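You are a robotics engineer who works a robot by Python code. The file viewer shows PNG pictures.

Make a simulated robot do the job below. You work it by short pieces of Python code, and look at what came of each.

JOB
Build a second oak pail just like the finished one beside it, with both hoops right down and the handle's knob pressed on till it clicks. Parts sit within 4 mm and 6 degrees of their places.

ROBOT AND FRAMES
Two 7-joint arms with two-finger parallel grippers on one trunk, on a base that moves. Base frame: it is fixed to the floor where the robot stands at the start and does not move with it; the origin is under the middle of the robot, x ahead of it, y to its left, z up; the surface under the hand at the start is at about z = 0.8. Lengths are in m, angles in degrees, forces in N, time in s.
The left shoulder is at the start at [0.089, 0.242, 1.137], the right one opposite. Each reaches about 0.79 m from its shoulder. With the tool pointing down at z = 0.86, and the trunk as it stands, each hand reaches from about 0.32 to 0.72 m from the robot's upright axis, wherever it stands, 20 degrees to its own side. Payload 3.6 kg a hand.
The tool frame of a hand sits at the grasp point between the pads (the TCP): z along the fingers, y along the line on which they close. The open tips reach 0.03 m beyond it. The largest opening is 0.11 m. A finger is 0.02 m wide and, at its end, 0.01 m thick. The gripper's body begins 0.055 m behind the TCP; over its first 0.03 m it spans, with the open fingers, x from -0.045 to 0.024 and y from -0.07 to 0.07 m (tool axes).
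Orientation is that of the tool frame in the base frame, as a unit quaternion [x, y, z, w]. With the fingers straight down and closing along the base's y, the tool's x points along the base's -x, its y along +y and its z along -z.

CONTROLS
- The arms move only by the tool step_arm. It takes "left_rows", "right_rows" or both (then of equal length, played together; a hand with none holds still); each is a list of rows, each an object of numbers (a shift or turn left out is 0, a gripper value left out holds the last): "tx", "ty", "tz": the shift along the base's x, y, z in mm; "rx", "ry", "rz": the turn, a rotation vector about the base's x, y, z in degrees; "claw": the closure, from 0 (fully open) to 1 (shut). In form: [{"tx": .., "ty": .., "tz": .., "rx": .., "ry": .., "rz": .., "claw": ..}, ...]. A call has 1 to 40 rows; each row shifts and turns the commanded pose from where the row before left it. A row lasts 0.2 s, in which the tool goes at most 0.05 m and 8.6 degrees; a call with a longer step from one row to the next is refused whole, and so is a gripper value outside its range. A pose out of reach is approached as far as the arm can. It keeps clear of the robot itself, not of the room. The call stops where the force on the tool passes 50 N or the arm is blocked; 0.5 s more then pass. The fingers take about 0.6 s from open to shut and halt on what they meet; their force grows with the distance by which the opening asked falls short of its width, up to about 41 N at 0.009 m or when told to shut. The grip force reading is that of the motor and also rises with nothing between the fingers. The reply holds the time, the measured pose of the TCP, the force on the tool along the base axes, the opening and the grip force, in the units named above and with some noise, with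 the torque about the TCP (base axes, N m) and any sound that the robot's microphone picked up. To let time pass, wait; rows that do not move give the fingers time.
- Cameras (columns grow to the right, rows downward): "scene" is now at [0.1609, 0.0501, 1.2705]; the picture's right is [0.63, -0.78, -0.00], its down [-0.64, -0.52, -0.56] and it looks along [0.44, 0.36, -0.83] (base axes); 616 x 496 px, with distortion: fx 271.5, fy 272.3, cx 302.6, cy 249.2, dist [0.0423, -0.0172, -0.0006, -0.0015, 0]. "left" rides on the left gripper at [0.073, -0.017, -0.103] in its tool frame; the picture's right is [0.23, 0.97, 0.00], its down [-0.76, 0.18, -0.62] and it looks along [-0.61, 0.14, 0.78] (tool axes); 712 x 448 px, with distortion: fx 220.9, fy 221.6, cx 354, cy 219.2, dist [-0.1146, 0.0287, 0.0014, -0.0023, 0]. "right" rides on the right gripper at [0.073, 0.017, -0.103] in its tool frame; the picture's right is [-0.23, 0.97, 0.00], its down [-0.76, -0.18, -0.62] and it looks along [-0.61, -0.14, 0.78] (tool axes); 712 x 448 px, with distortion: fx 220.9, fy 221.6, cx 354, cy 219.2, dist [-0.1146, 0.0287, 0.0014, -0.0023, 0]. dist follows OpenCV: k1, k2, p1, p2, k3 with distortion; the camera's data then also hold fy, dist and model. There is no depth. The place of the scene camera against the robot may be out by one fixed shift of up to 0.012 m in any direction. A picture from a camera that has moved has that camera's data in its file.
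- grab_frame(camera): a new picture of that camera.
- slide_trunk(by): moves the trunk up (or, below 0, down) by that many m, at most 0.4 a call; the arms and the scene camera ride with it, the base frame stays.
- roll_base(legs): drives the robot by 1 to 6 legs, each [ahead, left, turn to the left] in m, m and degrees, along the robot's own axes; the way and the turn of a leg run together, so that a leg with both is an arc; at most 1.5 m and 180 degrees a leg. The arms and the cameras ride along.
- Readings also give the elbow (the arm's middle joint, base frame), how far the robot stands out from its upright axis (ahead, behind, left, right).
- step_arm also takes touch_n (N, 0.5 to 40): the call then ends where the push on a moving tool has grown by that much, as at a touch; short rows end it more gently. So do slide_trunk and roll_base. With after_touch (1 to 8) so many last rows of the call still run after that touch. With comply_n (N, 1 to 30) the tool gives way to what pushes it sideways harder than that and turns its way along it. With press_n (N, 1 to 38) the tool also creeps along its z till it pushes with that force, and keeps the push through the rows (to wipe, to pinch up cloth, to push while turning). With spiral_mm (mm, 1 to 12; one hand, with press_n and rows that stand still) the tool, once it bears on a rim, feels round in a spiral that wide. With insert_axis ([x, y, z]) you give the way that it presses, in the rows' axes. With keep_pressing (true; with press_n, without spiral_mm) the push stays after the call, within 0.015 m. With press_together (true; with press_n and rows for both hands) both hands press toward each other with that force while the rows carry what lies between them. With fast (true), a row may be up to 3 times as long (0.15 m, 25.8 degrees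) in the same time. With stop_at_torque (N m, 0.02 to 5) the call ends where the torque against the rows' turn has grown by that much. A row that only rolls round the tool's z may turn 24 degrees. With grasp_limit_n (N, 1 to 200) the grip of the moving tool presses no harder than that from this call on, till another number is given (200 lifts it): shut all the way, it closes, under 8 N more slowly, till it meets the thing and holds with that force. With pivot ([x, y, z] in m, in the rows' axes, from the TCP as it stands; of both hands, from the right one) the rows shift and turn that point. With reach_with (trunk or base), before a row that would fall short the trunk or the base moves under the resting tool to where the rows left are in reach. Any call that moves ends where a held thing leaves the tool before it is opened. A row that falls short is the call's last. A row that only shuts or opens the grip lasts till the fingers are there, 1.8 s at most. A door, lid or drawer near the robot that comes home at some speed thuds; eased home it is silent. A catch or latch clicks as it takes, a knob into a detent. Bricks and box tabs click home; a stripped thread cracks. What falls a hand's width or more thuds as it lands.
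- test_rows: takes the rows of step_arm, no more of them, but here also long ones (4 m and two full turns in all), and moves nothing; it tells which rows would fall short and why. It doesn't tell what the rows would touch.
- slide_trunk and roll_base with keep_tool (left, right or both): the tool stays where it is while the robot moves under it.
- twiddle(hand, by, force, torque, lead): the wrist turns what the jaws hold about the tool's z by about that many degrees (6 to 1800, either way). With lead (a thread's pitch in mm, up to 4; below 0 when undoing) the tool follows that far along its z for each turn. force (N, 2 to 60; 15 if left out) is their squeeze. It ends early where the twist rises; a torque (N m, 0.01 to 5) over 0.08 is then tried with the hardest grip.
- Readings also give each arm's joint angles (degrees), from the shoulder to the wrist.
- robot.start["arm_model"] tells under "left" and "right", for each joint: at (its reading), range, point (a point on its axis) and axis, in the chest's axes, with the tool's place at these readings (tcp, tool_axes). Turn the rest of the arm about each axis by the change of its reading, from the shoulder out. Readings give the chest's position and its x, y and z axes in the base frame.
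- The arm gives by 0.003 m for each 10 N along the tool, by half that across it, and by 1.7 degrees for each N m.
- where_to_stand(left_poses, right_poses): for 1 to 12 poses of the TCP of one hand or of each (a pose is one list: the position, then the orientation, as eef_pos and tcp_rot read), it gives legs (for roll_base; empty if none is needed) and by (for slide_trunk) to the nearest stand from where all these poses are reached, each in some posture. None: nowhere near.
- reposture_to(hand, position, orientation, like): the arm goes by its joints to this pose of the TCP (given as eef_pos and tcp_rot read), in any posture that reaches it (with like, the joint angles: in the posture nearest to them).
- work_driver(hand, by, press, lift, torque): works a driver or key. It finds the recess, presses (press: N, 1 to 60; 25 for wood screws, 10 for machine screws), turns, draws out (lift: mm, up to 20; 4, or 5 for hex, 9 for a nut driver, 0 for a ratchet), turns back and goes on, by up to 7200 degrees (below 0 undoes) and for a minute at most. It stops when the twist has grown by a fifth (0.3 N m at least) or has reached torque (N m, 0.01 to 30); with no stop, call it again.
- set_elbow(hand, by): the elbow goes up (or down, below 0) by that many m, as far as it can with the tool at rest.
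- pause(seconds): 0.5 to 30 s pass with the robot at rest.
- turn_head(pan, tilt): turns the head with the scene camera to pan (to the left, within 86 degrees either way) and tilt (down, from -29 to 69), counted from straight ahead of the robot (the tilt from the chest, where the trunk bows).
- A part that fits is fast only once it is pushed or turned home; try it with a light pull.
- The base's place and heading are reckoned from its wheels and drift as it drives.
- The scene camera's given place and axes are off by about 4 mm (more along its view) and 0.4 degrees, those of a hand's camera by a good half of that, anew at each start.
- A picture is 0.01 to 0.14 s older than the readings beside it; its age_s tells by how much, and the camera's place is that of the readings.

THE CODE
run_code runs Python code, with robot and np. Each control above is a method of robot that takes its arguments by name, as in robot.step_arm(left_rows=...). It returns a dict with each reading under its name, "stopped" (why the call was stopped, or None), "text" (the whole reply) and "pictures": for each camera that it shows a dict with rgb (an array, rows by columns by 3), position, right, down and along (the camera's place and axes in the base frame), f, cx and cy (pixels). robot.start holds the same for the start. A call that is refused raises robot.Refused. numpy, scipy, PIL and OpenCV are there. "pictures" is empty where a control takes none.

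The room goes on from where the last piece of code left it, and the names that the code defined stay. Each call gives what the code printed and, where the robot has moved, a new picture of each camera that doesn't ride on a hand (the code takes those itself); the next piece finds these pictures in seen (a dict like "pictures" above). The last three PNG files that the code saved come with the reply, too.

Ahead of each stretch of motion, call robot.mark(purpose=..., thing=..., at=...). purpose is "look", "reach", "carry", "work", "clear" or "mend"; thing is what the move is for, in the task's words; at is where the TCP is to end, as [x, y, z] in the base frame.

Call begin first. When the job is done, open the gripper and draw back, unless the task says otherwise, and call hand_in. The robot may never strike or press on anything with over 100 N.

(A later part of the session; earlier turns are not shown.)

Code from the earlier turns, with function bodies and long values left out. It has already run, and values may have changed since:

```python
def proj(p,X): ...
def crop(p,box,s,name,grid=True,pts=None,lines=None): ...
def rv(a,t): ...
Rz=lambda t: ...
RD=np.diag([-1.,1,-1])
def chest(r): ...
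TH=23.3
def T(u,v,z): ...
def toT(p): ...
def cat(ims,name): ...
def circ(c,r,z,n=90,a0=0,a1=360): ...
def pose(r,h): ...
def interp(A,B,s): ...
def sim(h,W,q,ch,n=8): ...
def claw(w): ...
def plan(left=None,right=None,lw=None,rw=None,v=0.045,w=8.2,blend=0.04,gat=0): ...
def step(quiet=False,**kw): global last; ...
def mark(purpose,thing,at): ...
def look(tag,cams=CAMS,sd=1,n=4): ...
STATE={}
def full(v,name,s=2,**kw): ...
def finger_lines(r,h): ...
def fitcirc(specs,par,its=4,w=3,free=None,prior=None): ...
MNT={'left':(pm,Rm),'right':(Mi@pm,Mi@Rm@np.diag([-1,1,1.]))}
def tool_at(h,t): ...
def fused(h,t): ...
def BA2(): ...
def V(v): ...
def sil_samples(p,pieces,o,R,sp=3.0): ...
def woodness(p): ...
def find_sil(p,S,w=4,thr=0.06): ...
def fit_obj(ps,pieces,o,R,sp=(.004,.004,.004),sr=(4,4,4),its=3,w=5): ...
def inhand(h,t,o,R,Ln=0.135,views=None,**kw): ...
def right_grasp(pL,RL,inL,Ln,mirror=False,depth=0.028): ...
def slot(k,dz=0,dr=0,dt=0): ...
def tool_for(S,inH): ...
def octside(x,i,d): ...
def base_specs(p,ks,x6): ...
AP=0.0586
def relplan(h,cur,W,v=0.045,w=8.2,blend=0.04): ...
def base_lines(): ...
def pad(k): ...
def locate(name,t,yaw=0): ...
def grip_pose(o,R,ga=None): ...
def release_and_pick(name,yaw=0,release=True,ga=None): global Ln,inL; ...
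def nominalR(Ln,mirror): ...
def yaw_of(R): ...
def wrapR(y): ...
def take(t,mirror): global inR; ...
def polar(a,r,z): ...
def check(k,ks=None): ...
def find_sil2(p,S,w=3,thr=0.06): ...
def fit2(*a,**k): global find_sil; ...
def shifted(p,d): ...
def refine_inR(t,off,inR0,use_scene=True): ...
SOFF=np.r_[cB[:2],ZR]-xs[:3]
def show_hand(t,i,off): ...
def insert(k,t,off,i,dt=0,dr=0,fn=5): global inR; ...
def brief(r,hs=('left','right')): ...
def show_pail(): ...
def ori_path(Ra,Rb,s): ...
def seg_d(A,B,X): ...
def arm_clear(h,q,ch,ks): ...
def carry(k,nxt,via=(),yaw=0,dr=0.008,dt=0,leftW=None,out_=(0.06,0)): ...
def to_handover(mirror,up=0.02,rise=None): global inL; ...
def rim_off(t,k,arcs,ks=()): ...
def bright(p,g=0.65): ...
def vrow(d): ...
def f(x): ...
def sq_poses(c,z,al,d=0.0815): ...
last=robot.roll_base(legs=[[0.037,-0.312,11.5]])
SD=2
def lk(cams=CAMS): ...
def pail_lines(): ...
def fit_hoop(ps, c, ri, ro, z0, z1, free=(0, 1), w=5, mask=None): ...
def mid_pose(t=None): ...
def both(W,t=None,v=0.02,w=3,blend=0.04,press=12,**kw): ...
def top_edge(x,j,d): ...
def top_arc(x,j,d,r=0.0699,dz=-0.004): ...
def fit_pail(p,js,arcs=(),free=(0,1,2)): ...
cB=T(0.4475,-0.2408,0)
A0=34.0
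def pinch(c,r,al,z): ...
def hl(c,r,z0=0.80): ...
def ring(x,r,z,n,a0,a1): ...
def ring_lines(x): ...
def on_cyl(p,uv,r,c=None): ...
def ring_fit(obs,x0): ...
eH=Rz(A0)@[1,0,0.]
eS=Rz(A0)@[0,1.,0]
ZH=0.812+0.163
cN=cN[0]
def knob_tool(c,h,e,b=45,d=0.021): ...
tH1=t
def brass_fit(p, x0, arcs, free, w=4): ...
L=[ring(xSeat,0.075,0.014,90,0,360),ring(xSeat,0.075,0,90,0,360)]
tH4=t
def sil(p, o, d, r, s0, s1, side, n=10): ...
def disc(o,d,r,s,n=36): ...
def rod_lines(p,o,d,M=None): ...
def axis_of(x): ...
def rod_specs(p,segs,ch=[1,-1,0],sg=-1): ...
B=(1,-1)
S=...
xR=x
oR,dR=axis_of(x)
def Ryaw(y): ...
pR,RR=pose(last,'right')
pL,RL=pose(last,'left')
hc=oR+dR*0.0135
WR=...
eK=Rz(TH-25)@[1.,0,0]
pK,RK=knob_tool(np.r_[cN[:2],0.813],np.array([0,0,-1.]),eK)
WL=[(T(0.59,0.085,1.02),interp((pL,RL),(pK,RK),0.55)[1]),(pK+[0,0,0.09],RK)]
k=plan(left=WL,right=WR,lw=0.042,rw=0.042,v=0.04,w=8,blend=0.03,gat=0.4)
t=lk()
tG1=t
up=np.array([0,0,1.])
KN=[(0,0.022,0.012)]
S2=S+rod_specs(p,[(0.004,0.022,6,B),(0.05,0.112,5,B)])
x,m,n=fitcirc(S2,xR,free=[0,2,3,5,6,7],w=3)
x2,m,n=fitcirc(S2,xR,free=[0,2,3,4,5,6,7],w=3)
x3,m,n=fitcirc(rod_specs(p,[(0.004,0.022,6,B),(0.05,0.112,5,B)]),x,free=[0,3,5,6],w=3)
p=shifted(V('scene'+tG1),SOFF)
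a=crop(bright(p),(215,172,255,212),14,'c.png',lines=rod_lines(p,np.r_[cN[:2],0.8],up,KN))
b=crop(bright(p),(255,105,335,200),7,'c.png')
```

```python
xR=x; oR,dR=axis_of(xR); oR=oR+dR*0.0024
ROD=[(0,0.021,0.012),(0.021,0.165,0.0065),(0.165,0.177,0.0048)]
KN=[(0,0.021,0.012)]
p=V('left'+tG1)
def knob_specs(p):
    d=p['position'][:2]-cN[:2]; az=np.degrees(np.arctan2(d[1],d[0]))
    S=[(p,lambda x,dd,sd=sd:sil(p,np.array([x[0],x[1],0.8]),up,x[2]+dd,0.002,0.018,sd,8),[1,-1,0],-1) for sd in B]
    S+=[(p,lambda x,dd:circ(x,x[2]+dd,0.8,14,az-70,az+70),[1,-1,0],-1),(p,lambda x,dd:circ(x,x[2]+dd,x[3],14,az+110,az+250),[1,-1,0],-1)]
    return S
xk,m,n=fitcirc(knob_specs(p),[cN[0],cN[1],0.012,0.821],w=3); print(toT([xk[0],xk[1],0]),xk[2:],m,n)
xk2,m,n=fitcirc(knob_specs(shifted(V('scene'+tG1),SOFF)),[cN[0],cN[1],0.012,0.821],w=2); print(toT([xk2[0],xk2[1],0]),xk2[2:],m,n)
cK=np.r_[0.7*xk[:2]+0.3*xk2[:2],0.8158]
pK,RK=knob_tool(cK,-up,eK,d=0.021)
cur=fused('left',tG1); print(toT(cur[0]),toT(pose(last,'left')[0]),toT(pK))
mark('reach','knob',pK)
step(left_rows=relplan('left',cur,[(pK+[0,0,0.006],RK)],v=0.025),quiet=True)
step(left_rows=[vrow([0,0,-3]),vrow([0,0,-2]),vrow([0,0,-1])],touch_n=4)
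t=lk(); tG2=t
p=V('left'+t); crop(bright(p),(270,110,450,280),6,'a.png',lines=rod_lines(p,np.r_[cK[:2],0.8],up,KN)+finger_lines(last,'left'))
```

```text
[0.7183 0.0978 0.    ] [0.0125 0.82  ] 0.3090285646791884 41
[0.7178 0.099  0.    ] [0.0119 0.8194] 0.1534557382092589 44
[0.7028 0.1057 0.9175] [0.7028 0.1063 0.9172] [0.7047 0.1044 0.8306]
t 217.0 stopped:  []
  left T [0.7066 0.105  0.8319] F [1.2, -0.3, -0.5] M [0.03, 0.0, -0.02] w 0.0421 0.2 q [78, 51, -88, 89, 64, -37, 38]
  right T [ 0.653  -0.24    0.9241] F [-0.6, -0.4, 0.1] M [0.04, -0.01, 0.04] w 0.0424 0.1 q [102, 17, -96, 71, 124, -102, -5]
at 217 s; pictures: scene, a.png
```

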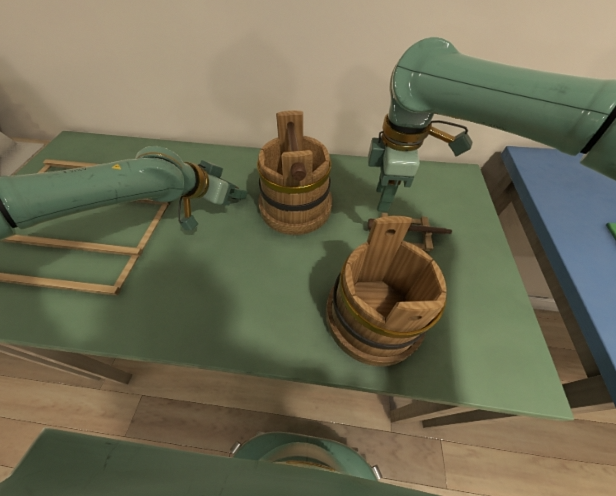

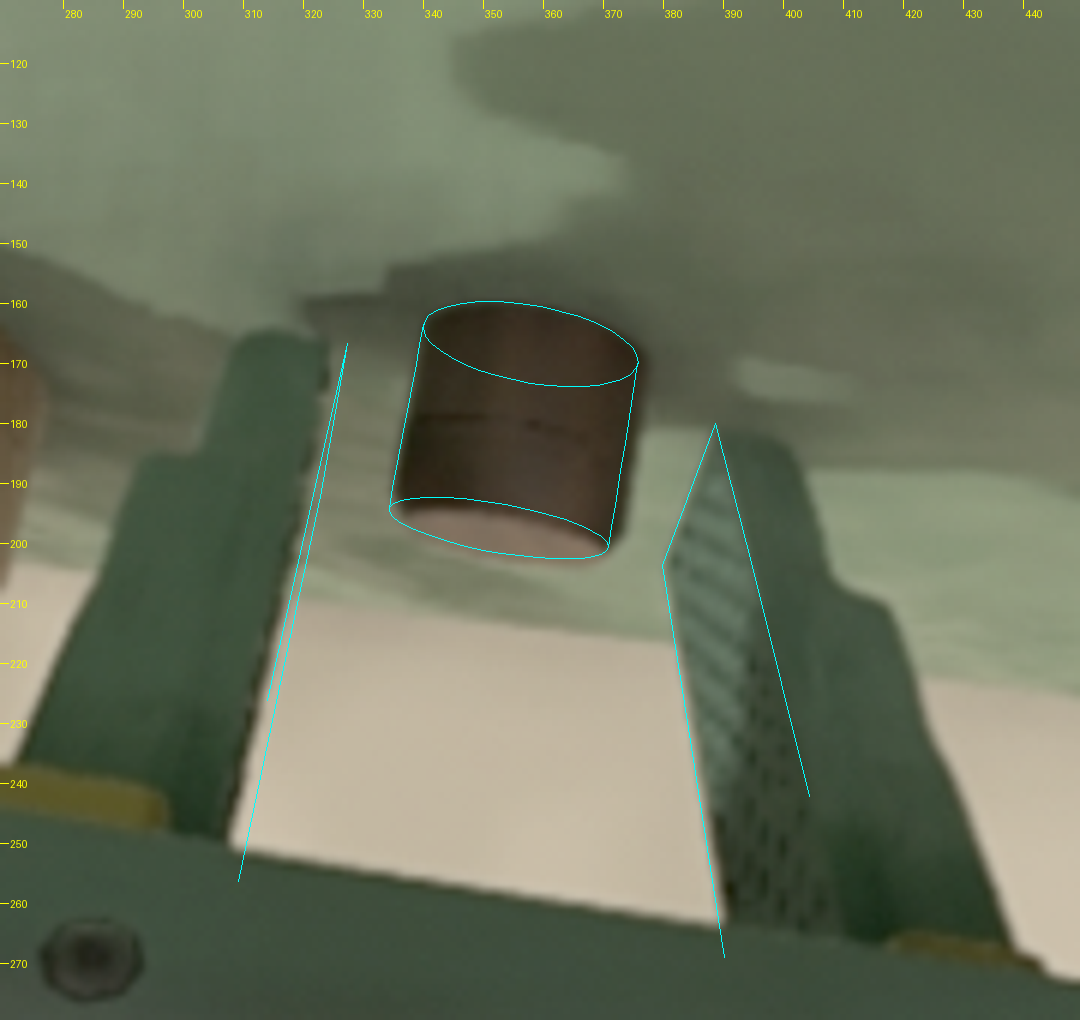

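```python
step(left_rows=[{'claw':1.0}],grasp_limit_n=200)
t=lk(['left']); tG3=t
p=V('left'+t)
cN0=cN.copy()
xk3,m,n=fitcirc(knob_specs(p),[cK[0],cK[1],0.012,0.8205],w=3,free=[0,1,3]); print(toT([xk3[0],xk3[1],0]),xk3[2:],m,n)
crop(bright(p),(300,130,420,240),8,'a.png',lines=rod_lines(p,np.r_[cK[:2],0.8],up,KN)+finger_lines(last,'left'))
hc=oR+dR*0.0098
pH=np.r_[hc[:2],0.8335]; RH=Ryaw(90.75)
cur=fused('right',tG2); print(toT(cur[0]),toT(pose(last,'right')[0]),toT(pH))
mark('reach','handle',pH)
step(right_rows=relplan('right',cur,[(pH,RH)],v=0.025))
t=lk(); tG4=t
p=V('right'+t); crop(bright(p),(250,0,450,270),4,'b.png',lines=rod_lines(p,oR,dR)+finger_lines(last,'right'))
```

```text
t 217.7 stopped:  ['left_mean force: [-0.17, 0.04, 0.11]', 'right_mean force: [0.34, -0.12, 0.11]']
  left T [0.7066 0.105  0.8324] F [0.6, -0.3, -0.2] M [0.0, 0.02, 0.0] w 0.0245 40.7 q [78, 51, -88, 89, 64, -37, 38]
  right T [ 0.653  -0.2401  0.9241] F [0.6, -0.5, 0.1] M [0.0, -0.01, -0.03] w 0.0424 0.0 q [102, 17, -96, 71, 124, -102, -5]
[0.7194 0.0979 0.    ] [0.012 0.822] 0.2007539870087648 18
[ 0.6528 -0.2406  0.9238] [ 0.653  -0.2401  0.9241] [ 0.6543 -0.2388  0.8335]
t 219.1 stopped:  []
  left T [0.7058 0.1048 0.8329] F [-0.4, -0.8, -0.8] M [-0.01, 0.02, 0.02] w 0.0245 40.7 q [78, 51, -88, 89, 64, -37, 38]
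  right T [ 0.6548 -0.2375  0.8327] F [-0.7, -0.3, -0.4] M [-0.01, -0.02, -0.02] w 0.0424 0.1 q [92, 15, -96, 66, 113, -94, -10]
at 219 s; pictures: scene, a.png, b.png
```

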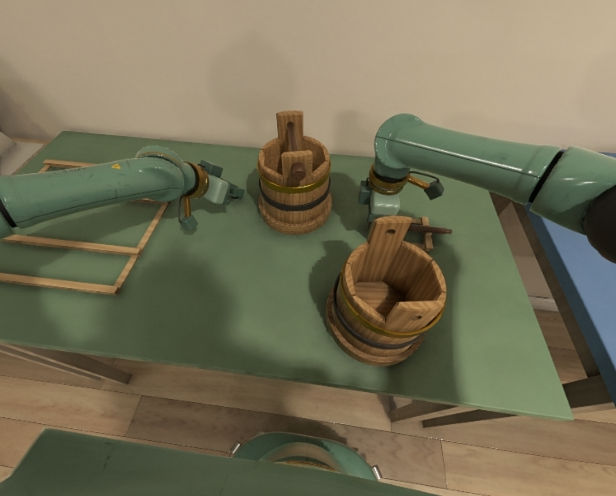

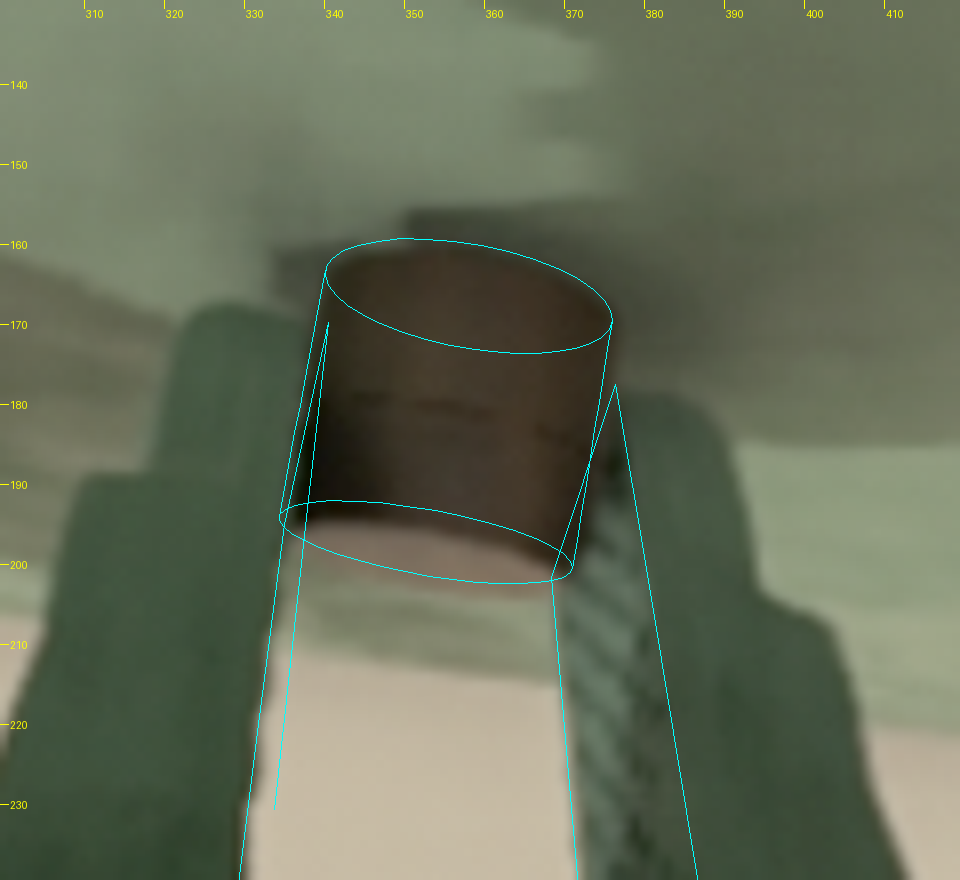

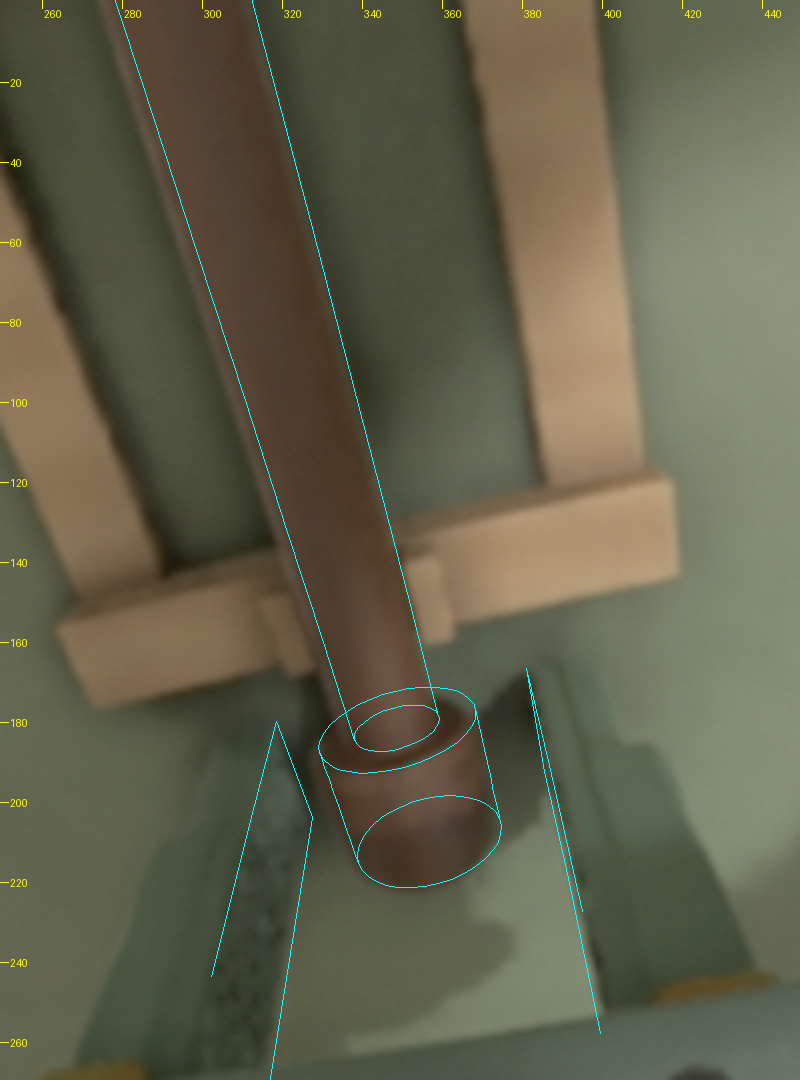

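```python
r0=vrow(T(0.8,0,0.3)); r0['claw']=claw(0.034)
step(right_rows=[r0,{'claw':1.0}],grasp_limit_n=200)
t=lk(); tG5=t
p=V('right'+t)
xg0=np.r_[oR,xR[3:]]
segH=[(0.004,0.017,6,B),(0.045,0.105,5,B)]
xg,m,n=fitcirc(rod_specs(p,[(0.023,0.028,5,B),(0.048,0.105,5,B)]),xg0,free=[0,3,5],w=4); print(toT(xg[:3]),xg[3]-TH+90,xg[4:],m,n)
xg_,m,n=fitcirc(rod_specs(V('right'+tG4),[(0.023,0.028,5,B),(0.048,0.105,5,B)]),xg0,free=[0,3,5],w=4); print(toT(xg_[:3]),xg_[3]-TH+90,xg_[4:],m,n)
crop(bright(p),(250,0,450,270),4,'b.png',lines=rod_lines(p,*axis_of(xg))+finger_lines(last,'right'))
for h,tt in [('right',tG5),('left',tG3),('left',tG5)]:
    print(h,toT(tool_at(h,tt)[0]),toT(pose(STATE[tt],h)[0]))
pT,RTl=tool_at('right',tG5); o,d=axis_of(xg)
oT=RTl.T@(o-pT); dT=RTl.T@d; print('rod in tool',oT,dT)
pT,RTl=tool_at('left',tG3)
kT=RTl.T@(np.r_[0.5*(xk3[:2]+cK[:2]),0.8]-pT); hT=RTl.T@(-up); print('knob face in tool',kT,hT)
```

```text
t 220.1 stopped:  []
  left T [0.7058 0.1048 0.8328] F [-0.3, -1.0, -0.2] M [-0.03, 0.0, 0.02] w 0.0245 40.2 q [78, 51, -88, 89, 64, -37, 38]
  right T [ 0.6569 -0.2383  0.8351] F [-0.2, 0.0, 0.1] M [0.02, 0.04, 0.06] w 0.0244 40.8 q [92, 14, -96, 65, 113, -94, -10]
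[ 0.657  -0.2302  0.8182] -0.4205974598162783 [0.     0.0072 0.0125 0.0048] 0.21700581710258182 26
[ 0.6556 -0.2296  0.8182] 0.3989247213548168 [0.     0.0073 0.0125 0.0048] 0.225658489270705 17
right [ 0.655  -0.2388  0.8342] [ 0.6569 -0.2383  0.8351]
left [0.7066 0.1035 0.8315] [0.7066 0.105  0.8324]
left [0.7067 0.1035 0.8314] [0.7058 0.1048 0.8328]
rod in tool [-0.0086 -0.002   0.0161] [ 0.9999  0.0143 -0.0006]
knob face in tool [0.0128 0.0002 0.0317] [0.7076 0.0018 0.7066]
at 220 s; pictures: scene, b.png
```

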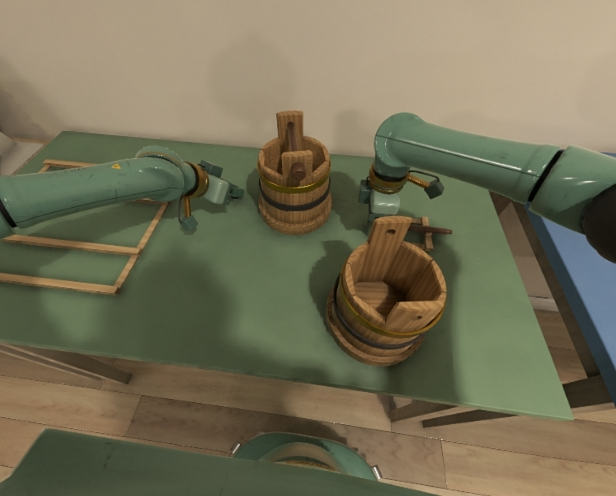

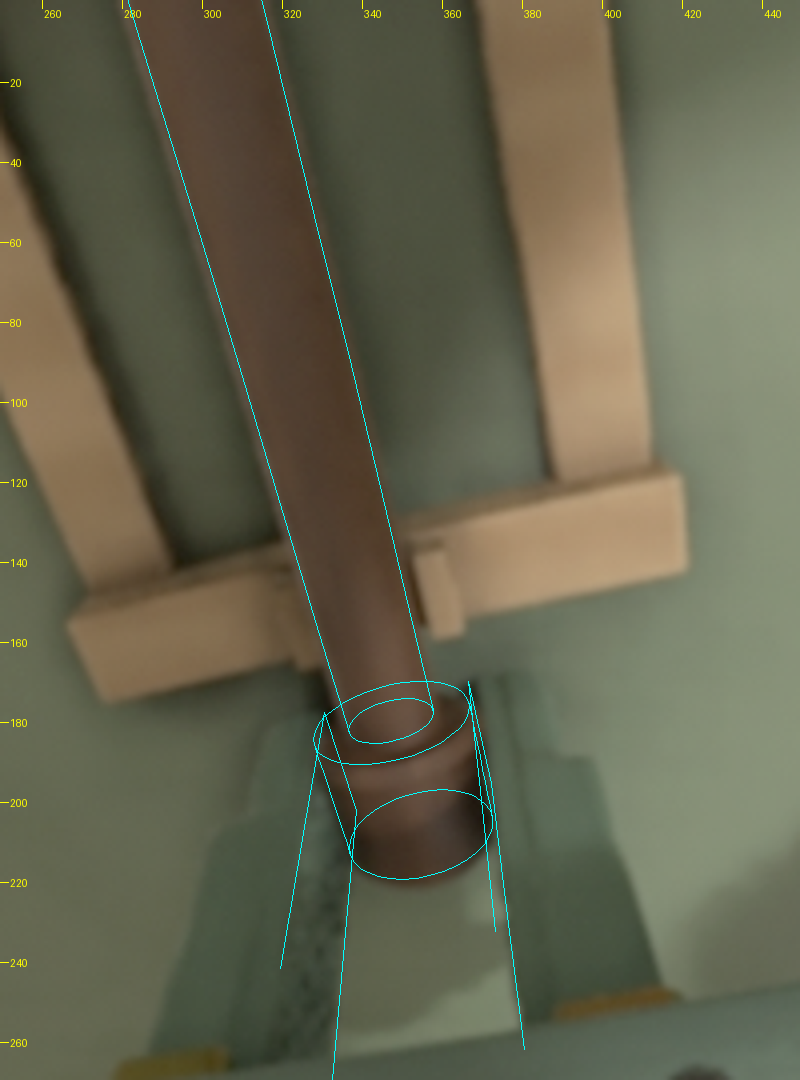

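```python
def hole(x,s,r=None,n=40,a0=0,a1=360):
    # x=[lateral, z, radius]; s: +1 far ear, -1 near ear; inner (flat) face
    w=np.radians(np.linspace(a0,a1,n)); r=x[2] if r is None else r
    return np.r_[cB[:2],x[1]]+s*AP*eH+(x[0]+r*np.cos(w))[:,None]*eS+(r*np.sin(w))[:,None]*up
def hole_out(x,s,n=40):
    w=np.radians(np.linspace(0,360,n)); y=x[0]+x[2]*np.cos(w)
    return np.r_[cB[:2],x[1]]+(s*np.sqrt(0.07**2-y**2))[:,None]*eH+y[:,None]*eS+(x[2]*np.sin(w))[:,None]*up
xh=[0,ZH,0.008]
ims=[]
for v,s in [(shifted(V('scene'+tH4),SOFF),1),(V('left'+tH4),1),(V('right'+tH1),-1)]:
    c=proj(v,hole(xh,s)).mean(0).round().astype(int)
    ims.append(crop(bright(v),(c[0]-22,c[1]-26,c[0]+22,c[1]+26),11,'a.png',lines=[hole(xh,s)]+pail_lines()))
cat(ims,'a.png')
crop(bright(V('right'+tG1)),(620,190,712,320),7,'b.png',lines=[hole_out(xh,1)])
oT=np.array([-0.0095,0,0.016]); dT=np.array([1.,0,0])
def rod_tool(s_tip,y=0,z=ZH):
    R=Rz(A0)@RD; o=np.r_[cB[:2],z]+eS*y+eH*(s_tip+0.177); return o-R@oT,R
pI,RI=rod_tool(0.082); print(toT(pI))
pR,RR=pose(last,'right'); pL,RL=pose(last,'left')
WR=[(pR+[0,0,0.04],RR),(T(0.70,-0.215,0.96),Ryaw(52)),(T(0.703,-0.195,0.991),Ryaw(18)),(pI,RI)]
eV=Rz(TH-80)@[1.,0,0]
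pV,RV=knob_tool(T(0.445,-0.115,1.055),-up,eV)
RV=rv(np.cross(eV,up),6)@RV
WL=[(pL+[0,0,0.045]-0.01*eK,RL),(T(0.56,0.075,1.0),interp((pL,RL),(pV,RV),0.35)[1]),(pV,RV)]
print(sim('right',[(pR,RR)]+WR+[rod_tool(-0.086)],last['right_joint angles'],chest(last)))
print(sim('left',[(pL,RL)]+WL,last['left_joint angles'],chest(last)), toT(RV[:,2]), toT(pV+RV@MNT['left'][0]))
k=plan(left=WL,right=WR,v=0.028,w=6,blend=0.03); print(len(k['right_rows']))
print(robot.test_rows(**k)['text'][:400])
```

```text
[ 0.6927 -0.1945  0.991 ]
[([92, 15, -89, 68, 114, -104, -6], np.float64(0.0), 37, [0.46, -0.45, 1.09]), ([100, 4, -85, 47, 123, -114, 28], np.float64(0.0), 27, [0.47, -0.39, 1.14]), ([102, -1, -81, 39, 125, -119, 63], np.float64(0.0), 22, [0.47, -0.36, 1.15]), ([101, 1, -79, 46, 124, -121, 75], np.float64(0.0), 22, [0.47, -0.37, 1.14]), ([107, 26, -89, 105, 132, -112, 105], np.float64(0.0), 29, [0.45, -0.5, 1.17])]
[([79, 55, -82, 96, 69, -44, 38], np.float64(0.0), 48, [0.34, 0.33, 1.07]), ([86, 74, -76, 127, 94, -54, 26], np.float64(0.0), 17, [0.26, 0.38, 1.12]), ([94, 53, -71, 138, 109, -60, 22], np.float64(0.0), 6, [0.36, 0.32, 1.12])] [ 0.1349 -0.7653 -0.6293] [0.4045 0.021  1.0778]
18
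every row is in reach
at 220 s; pictures: scene, a.png, b.png
```

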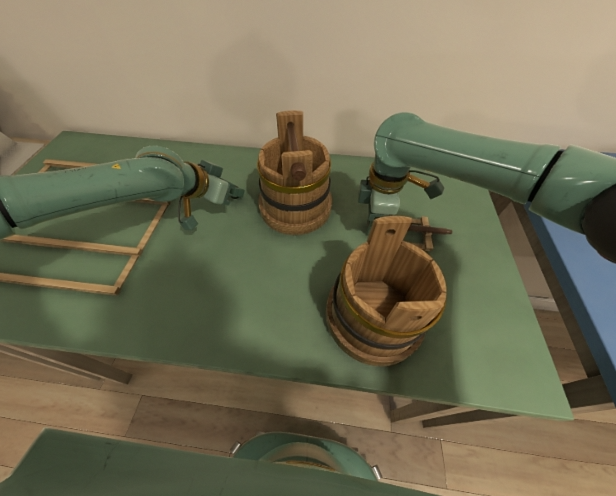

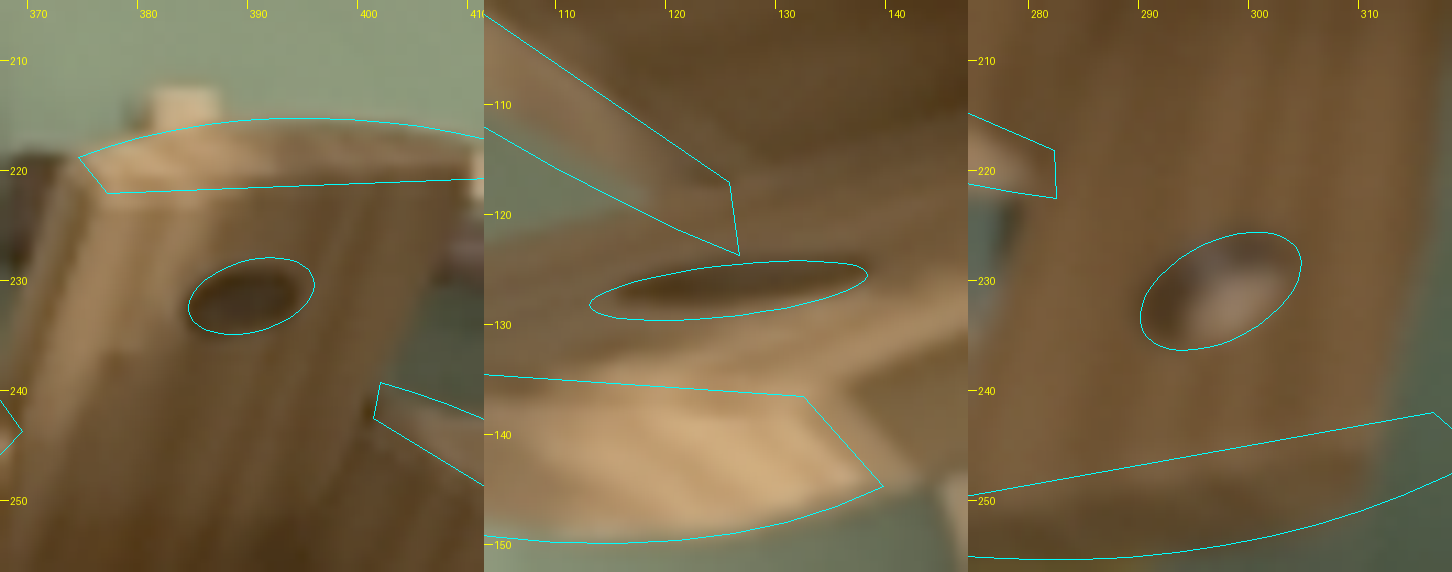

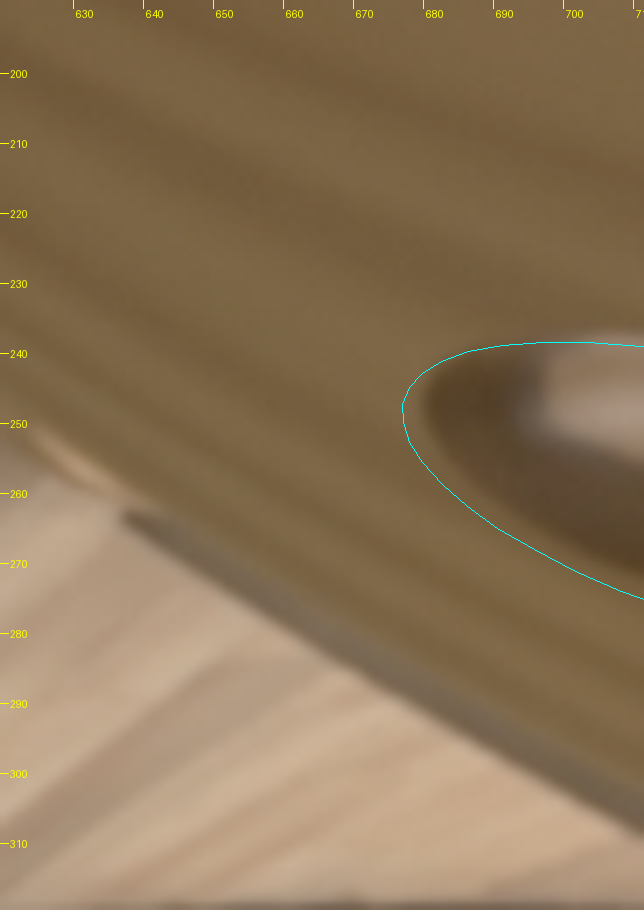

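```python
mark('carry','handle',pI)
step(**k)
t=lk(); tI1=t
def rod_now(t):
    p,R=fused('right',t); return p+R@oT,R@dT
o,d=rod_now(t); xh=[0,ZH,0.0075]
PL=pail_lines()+[hole(xh,1),hole(xh,-1),hole_out(xh,1),hole_out(xh,-1)]
def pc(X): X=np.array(X)-np.r_[cB[:2],0]; return np.array([X@eH,X@eS,X[2]]).round(4)
print(pc(o),pc(o+d*0.177))
p=V('left'+t); full('left'+t,'a.png',lines=rod_lines(p,o,d)+PL)
p=shifted(V('scene'+t),SOFF); crop(bright(p),(310,120,470,340),5,'b.png',lines=rod_lines(p,o,d)+PL)
p=V('right'+t); crop(bright(p),(250,0,450,270),4,'c.png',lines=rod_lines(p,o,d))
```

```text
t 224.1 stopped:  []
  left T [ 0.4434 -0.1007  1.0682] F [-0.4, 0.3, -1.2] M [0.0, 0.0, -0.01] w 0.0245 40.9 q [103, 54, -81, 138, 108, -53, 20]
  right T [ 0.6923 -0.1944  0.991 ] F [0.8, 0.2, -0.3] M [0.02, 0.0, -0.01] w 0.0244 41.1 q [111, 2, -104, 47, 140, -105, 66]
[ 0.2586 -0.0001  0.9754] [ 0.0816 -0.0005  0.9752]
at 224 s; pictures: scene, a.png, b.png, c.png
```

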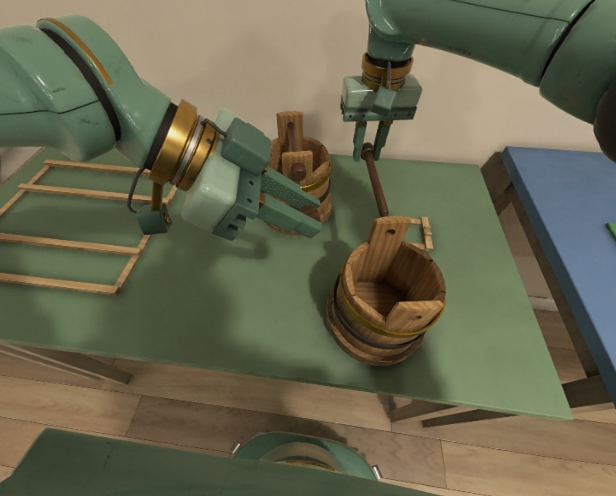

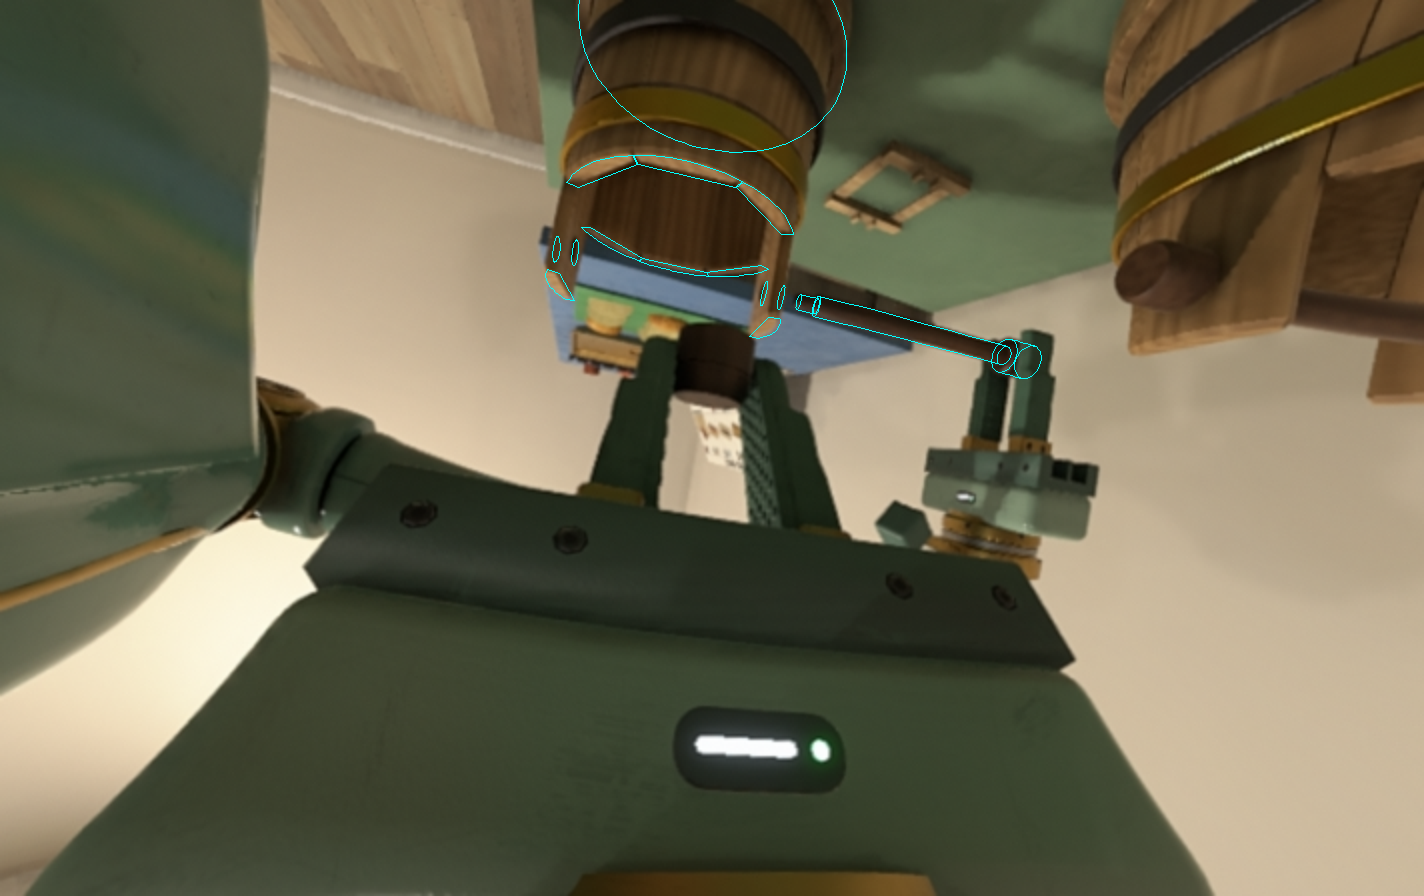

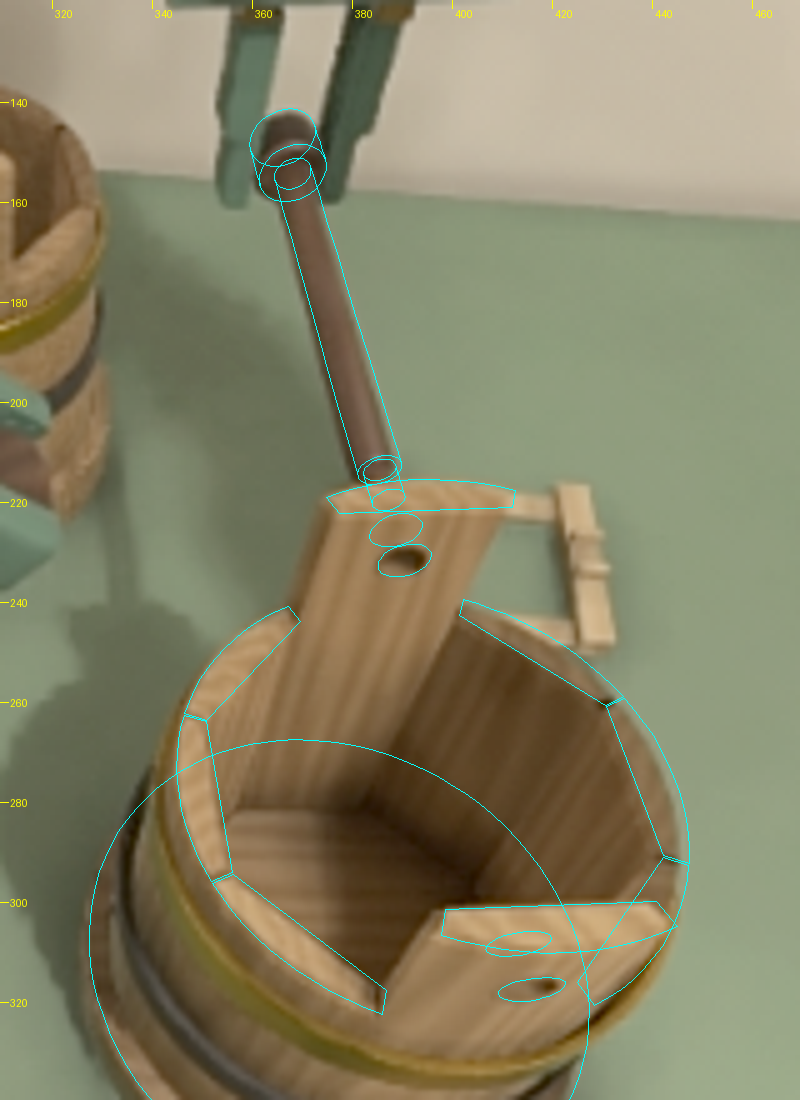

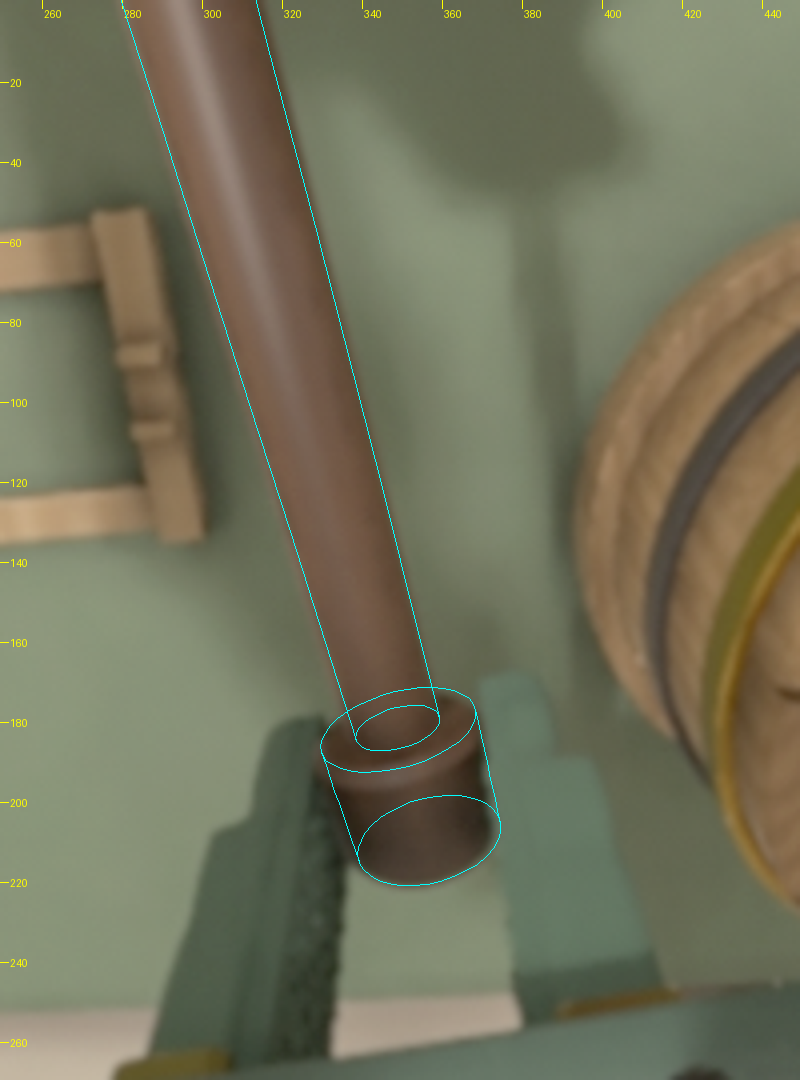

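```python
look('I1',['left','scene'],SD,n=8)
p=V('leftI1')
a=crop(bright(p),(365,125,445,180),16,'a.png')
b=crop(bright(p),(365,125,445,180),16,'b.png',lines=rod_lines(p,o,d)+PL)
a=crop(bright(p),(265,105,305,160),14,'c.png',lines=PL); b=crop(bright(p),(455,145,530,200),14,'c.png',lines=rod_lines(p,o,d)); cat([a,b],'c.png')
```

```text
at 224 s; pictures: a.png, b.png, c.png
```

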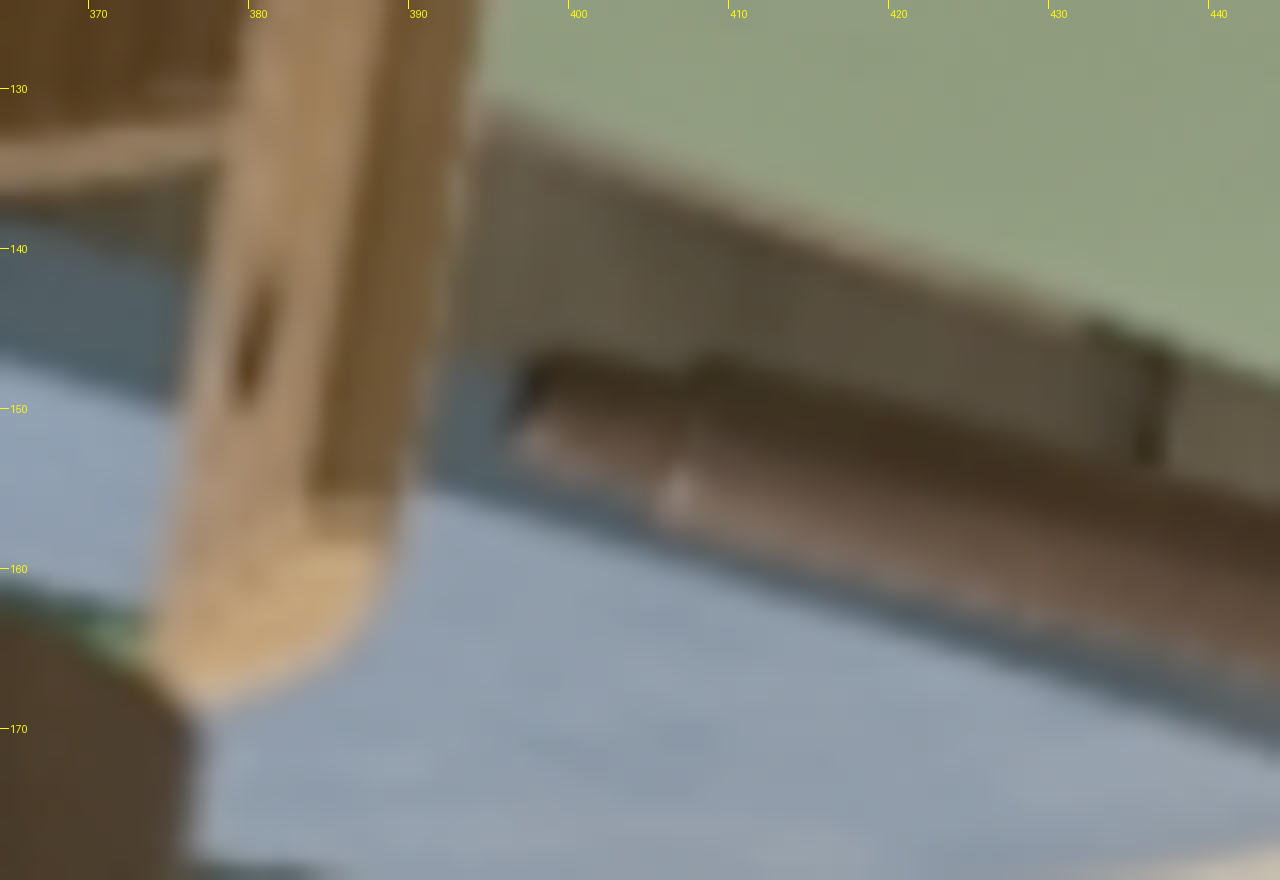

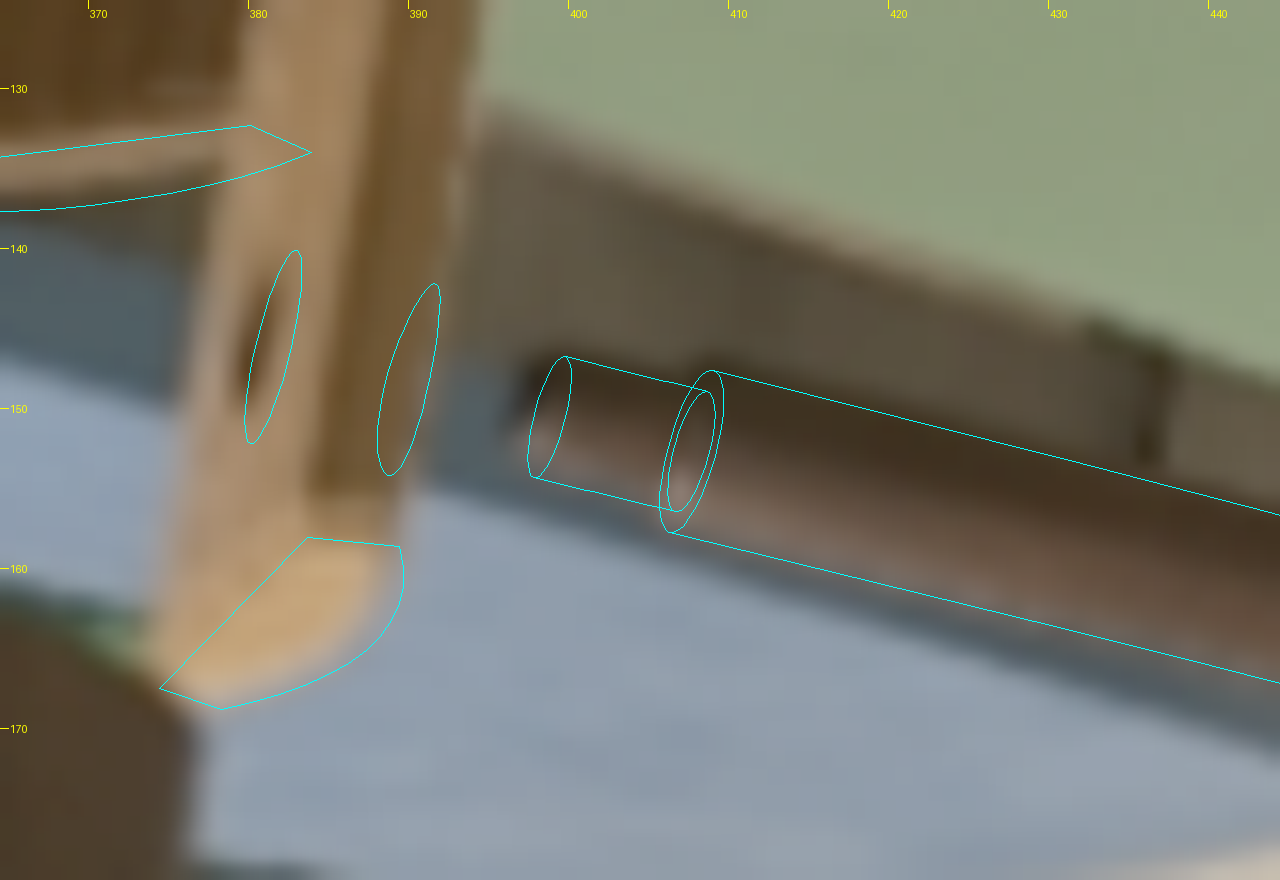

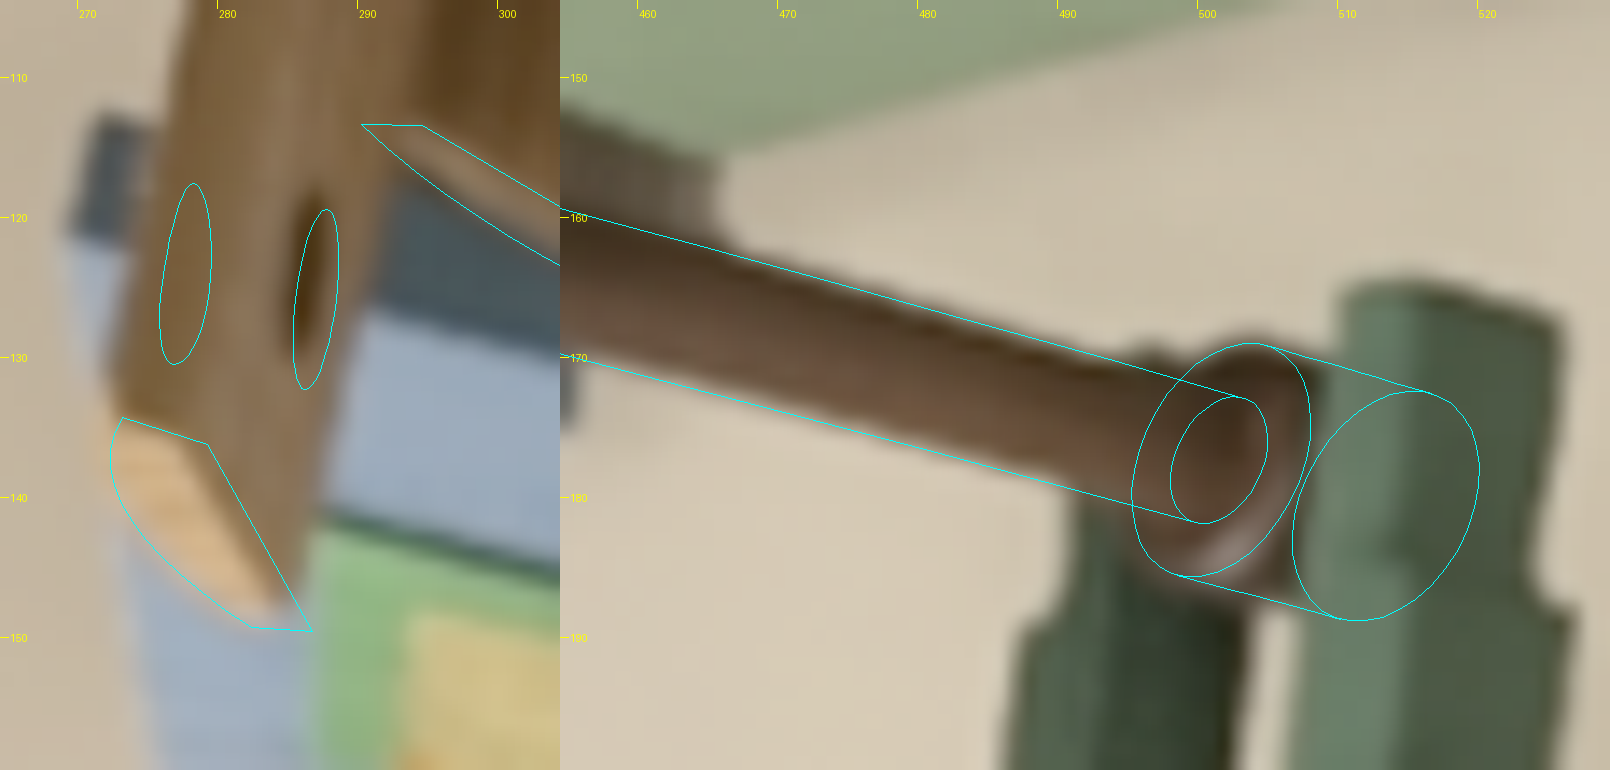

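```python
ps=shifted(V('sceneI1'),SOFF); pl=V('leftI1')
LUM=[.3,.6,.1]
def rodP(x):
    # x=[s_o, y_o, z_o, y_tip, z_tip, r]; pail axes
    o=np.r_[cB[:2],x[2]]+eH*x[0]+eS*x[1]; tp=np.r_[cB[:2],x[4]]+eH*(x[0]-0.177)+eS*x[3]; d=tp-o; return o,d/np.linalg.norm(d)
def rspec(p,s0,s1,ch,sg,sides=B,r=None): return [(p,lambda x,dd,sd=sd:sil(p,*rodP(x),(x[5] if r is None else r)+dd,s0,s1,sd,max(4,int((s1-s0)/0.002))),ch,sg) for sd in sides]
x0=[0.2586,0,0.9754,0,0.975,0.007]
for ch,sg in [([1,-1,0],-1),(LUM,1)]:
    x,m,n=fitcirc(rspec(ps,0.04,0.162,ch,sg)+rspec(pl,0.04,0.085,LUM,1)+rspec(pl,0.09,0.16,[1,0,-1],-1),x0,free=[1,2,3,4,5],w=2.5); print(x.round(4),m,n)
xh1,m,n=fitcirc([(ps,lambda x,dd:hole(x,1,x[2]+dd),LUM,1)],[0,ZH,0.0075],w=2); print('far hole',xh1.round(4),m,n)
pq=shifted(V('scene'+tH4),SOFF)
xh2,m,n=fitcirc([(pq,lambda x,dd:hole(x,1,x[2]+dd),LUM,1)],[0,ZH,0.0075],w=2); print('far hole',xh2.round(4),m,n)
print(pc(ps['position']),pc(pl['position']))
a=crop(bright(ps),(360,185,420,250),12,'a.png',lines=rod_lines(ps,*rodP(x))+PL); b=crop(bright(ps),(390,280,450,345),12,'a.png',lines=PL); cat([a,b],'a.png')
a=crop(bright(ps),(360,185,420,250),12,'b.png'); b=crop(bright(ps),(390,280,450,345),12,'b.png'); cat([a,b],'b.png')
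```

```text
[0.2586 0.0003 0.9749 0.0022 0.9765 0.0066] 0.10268512106900388 199
[0.2586 0.001  0.9753 0.0023 0.9763 0.0067] 0.09793309465595089 198
far hole [0.0012 0.9739 0.0074] 0.09822539613514558 37
far hole [0.0012 0.9739 0.0075] 0.10055532480447085 40
[-0.1823  0.1387  1.2834] [0.0059 0.2653 1.0751]
at 224 s; pictures: a.png, b.png
```

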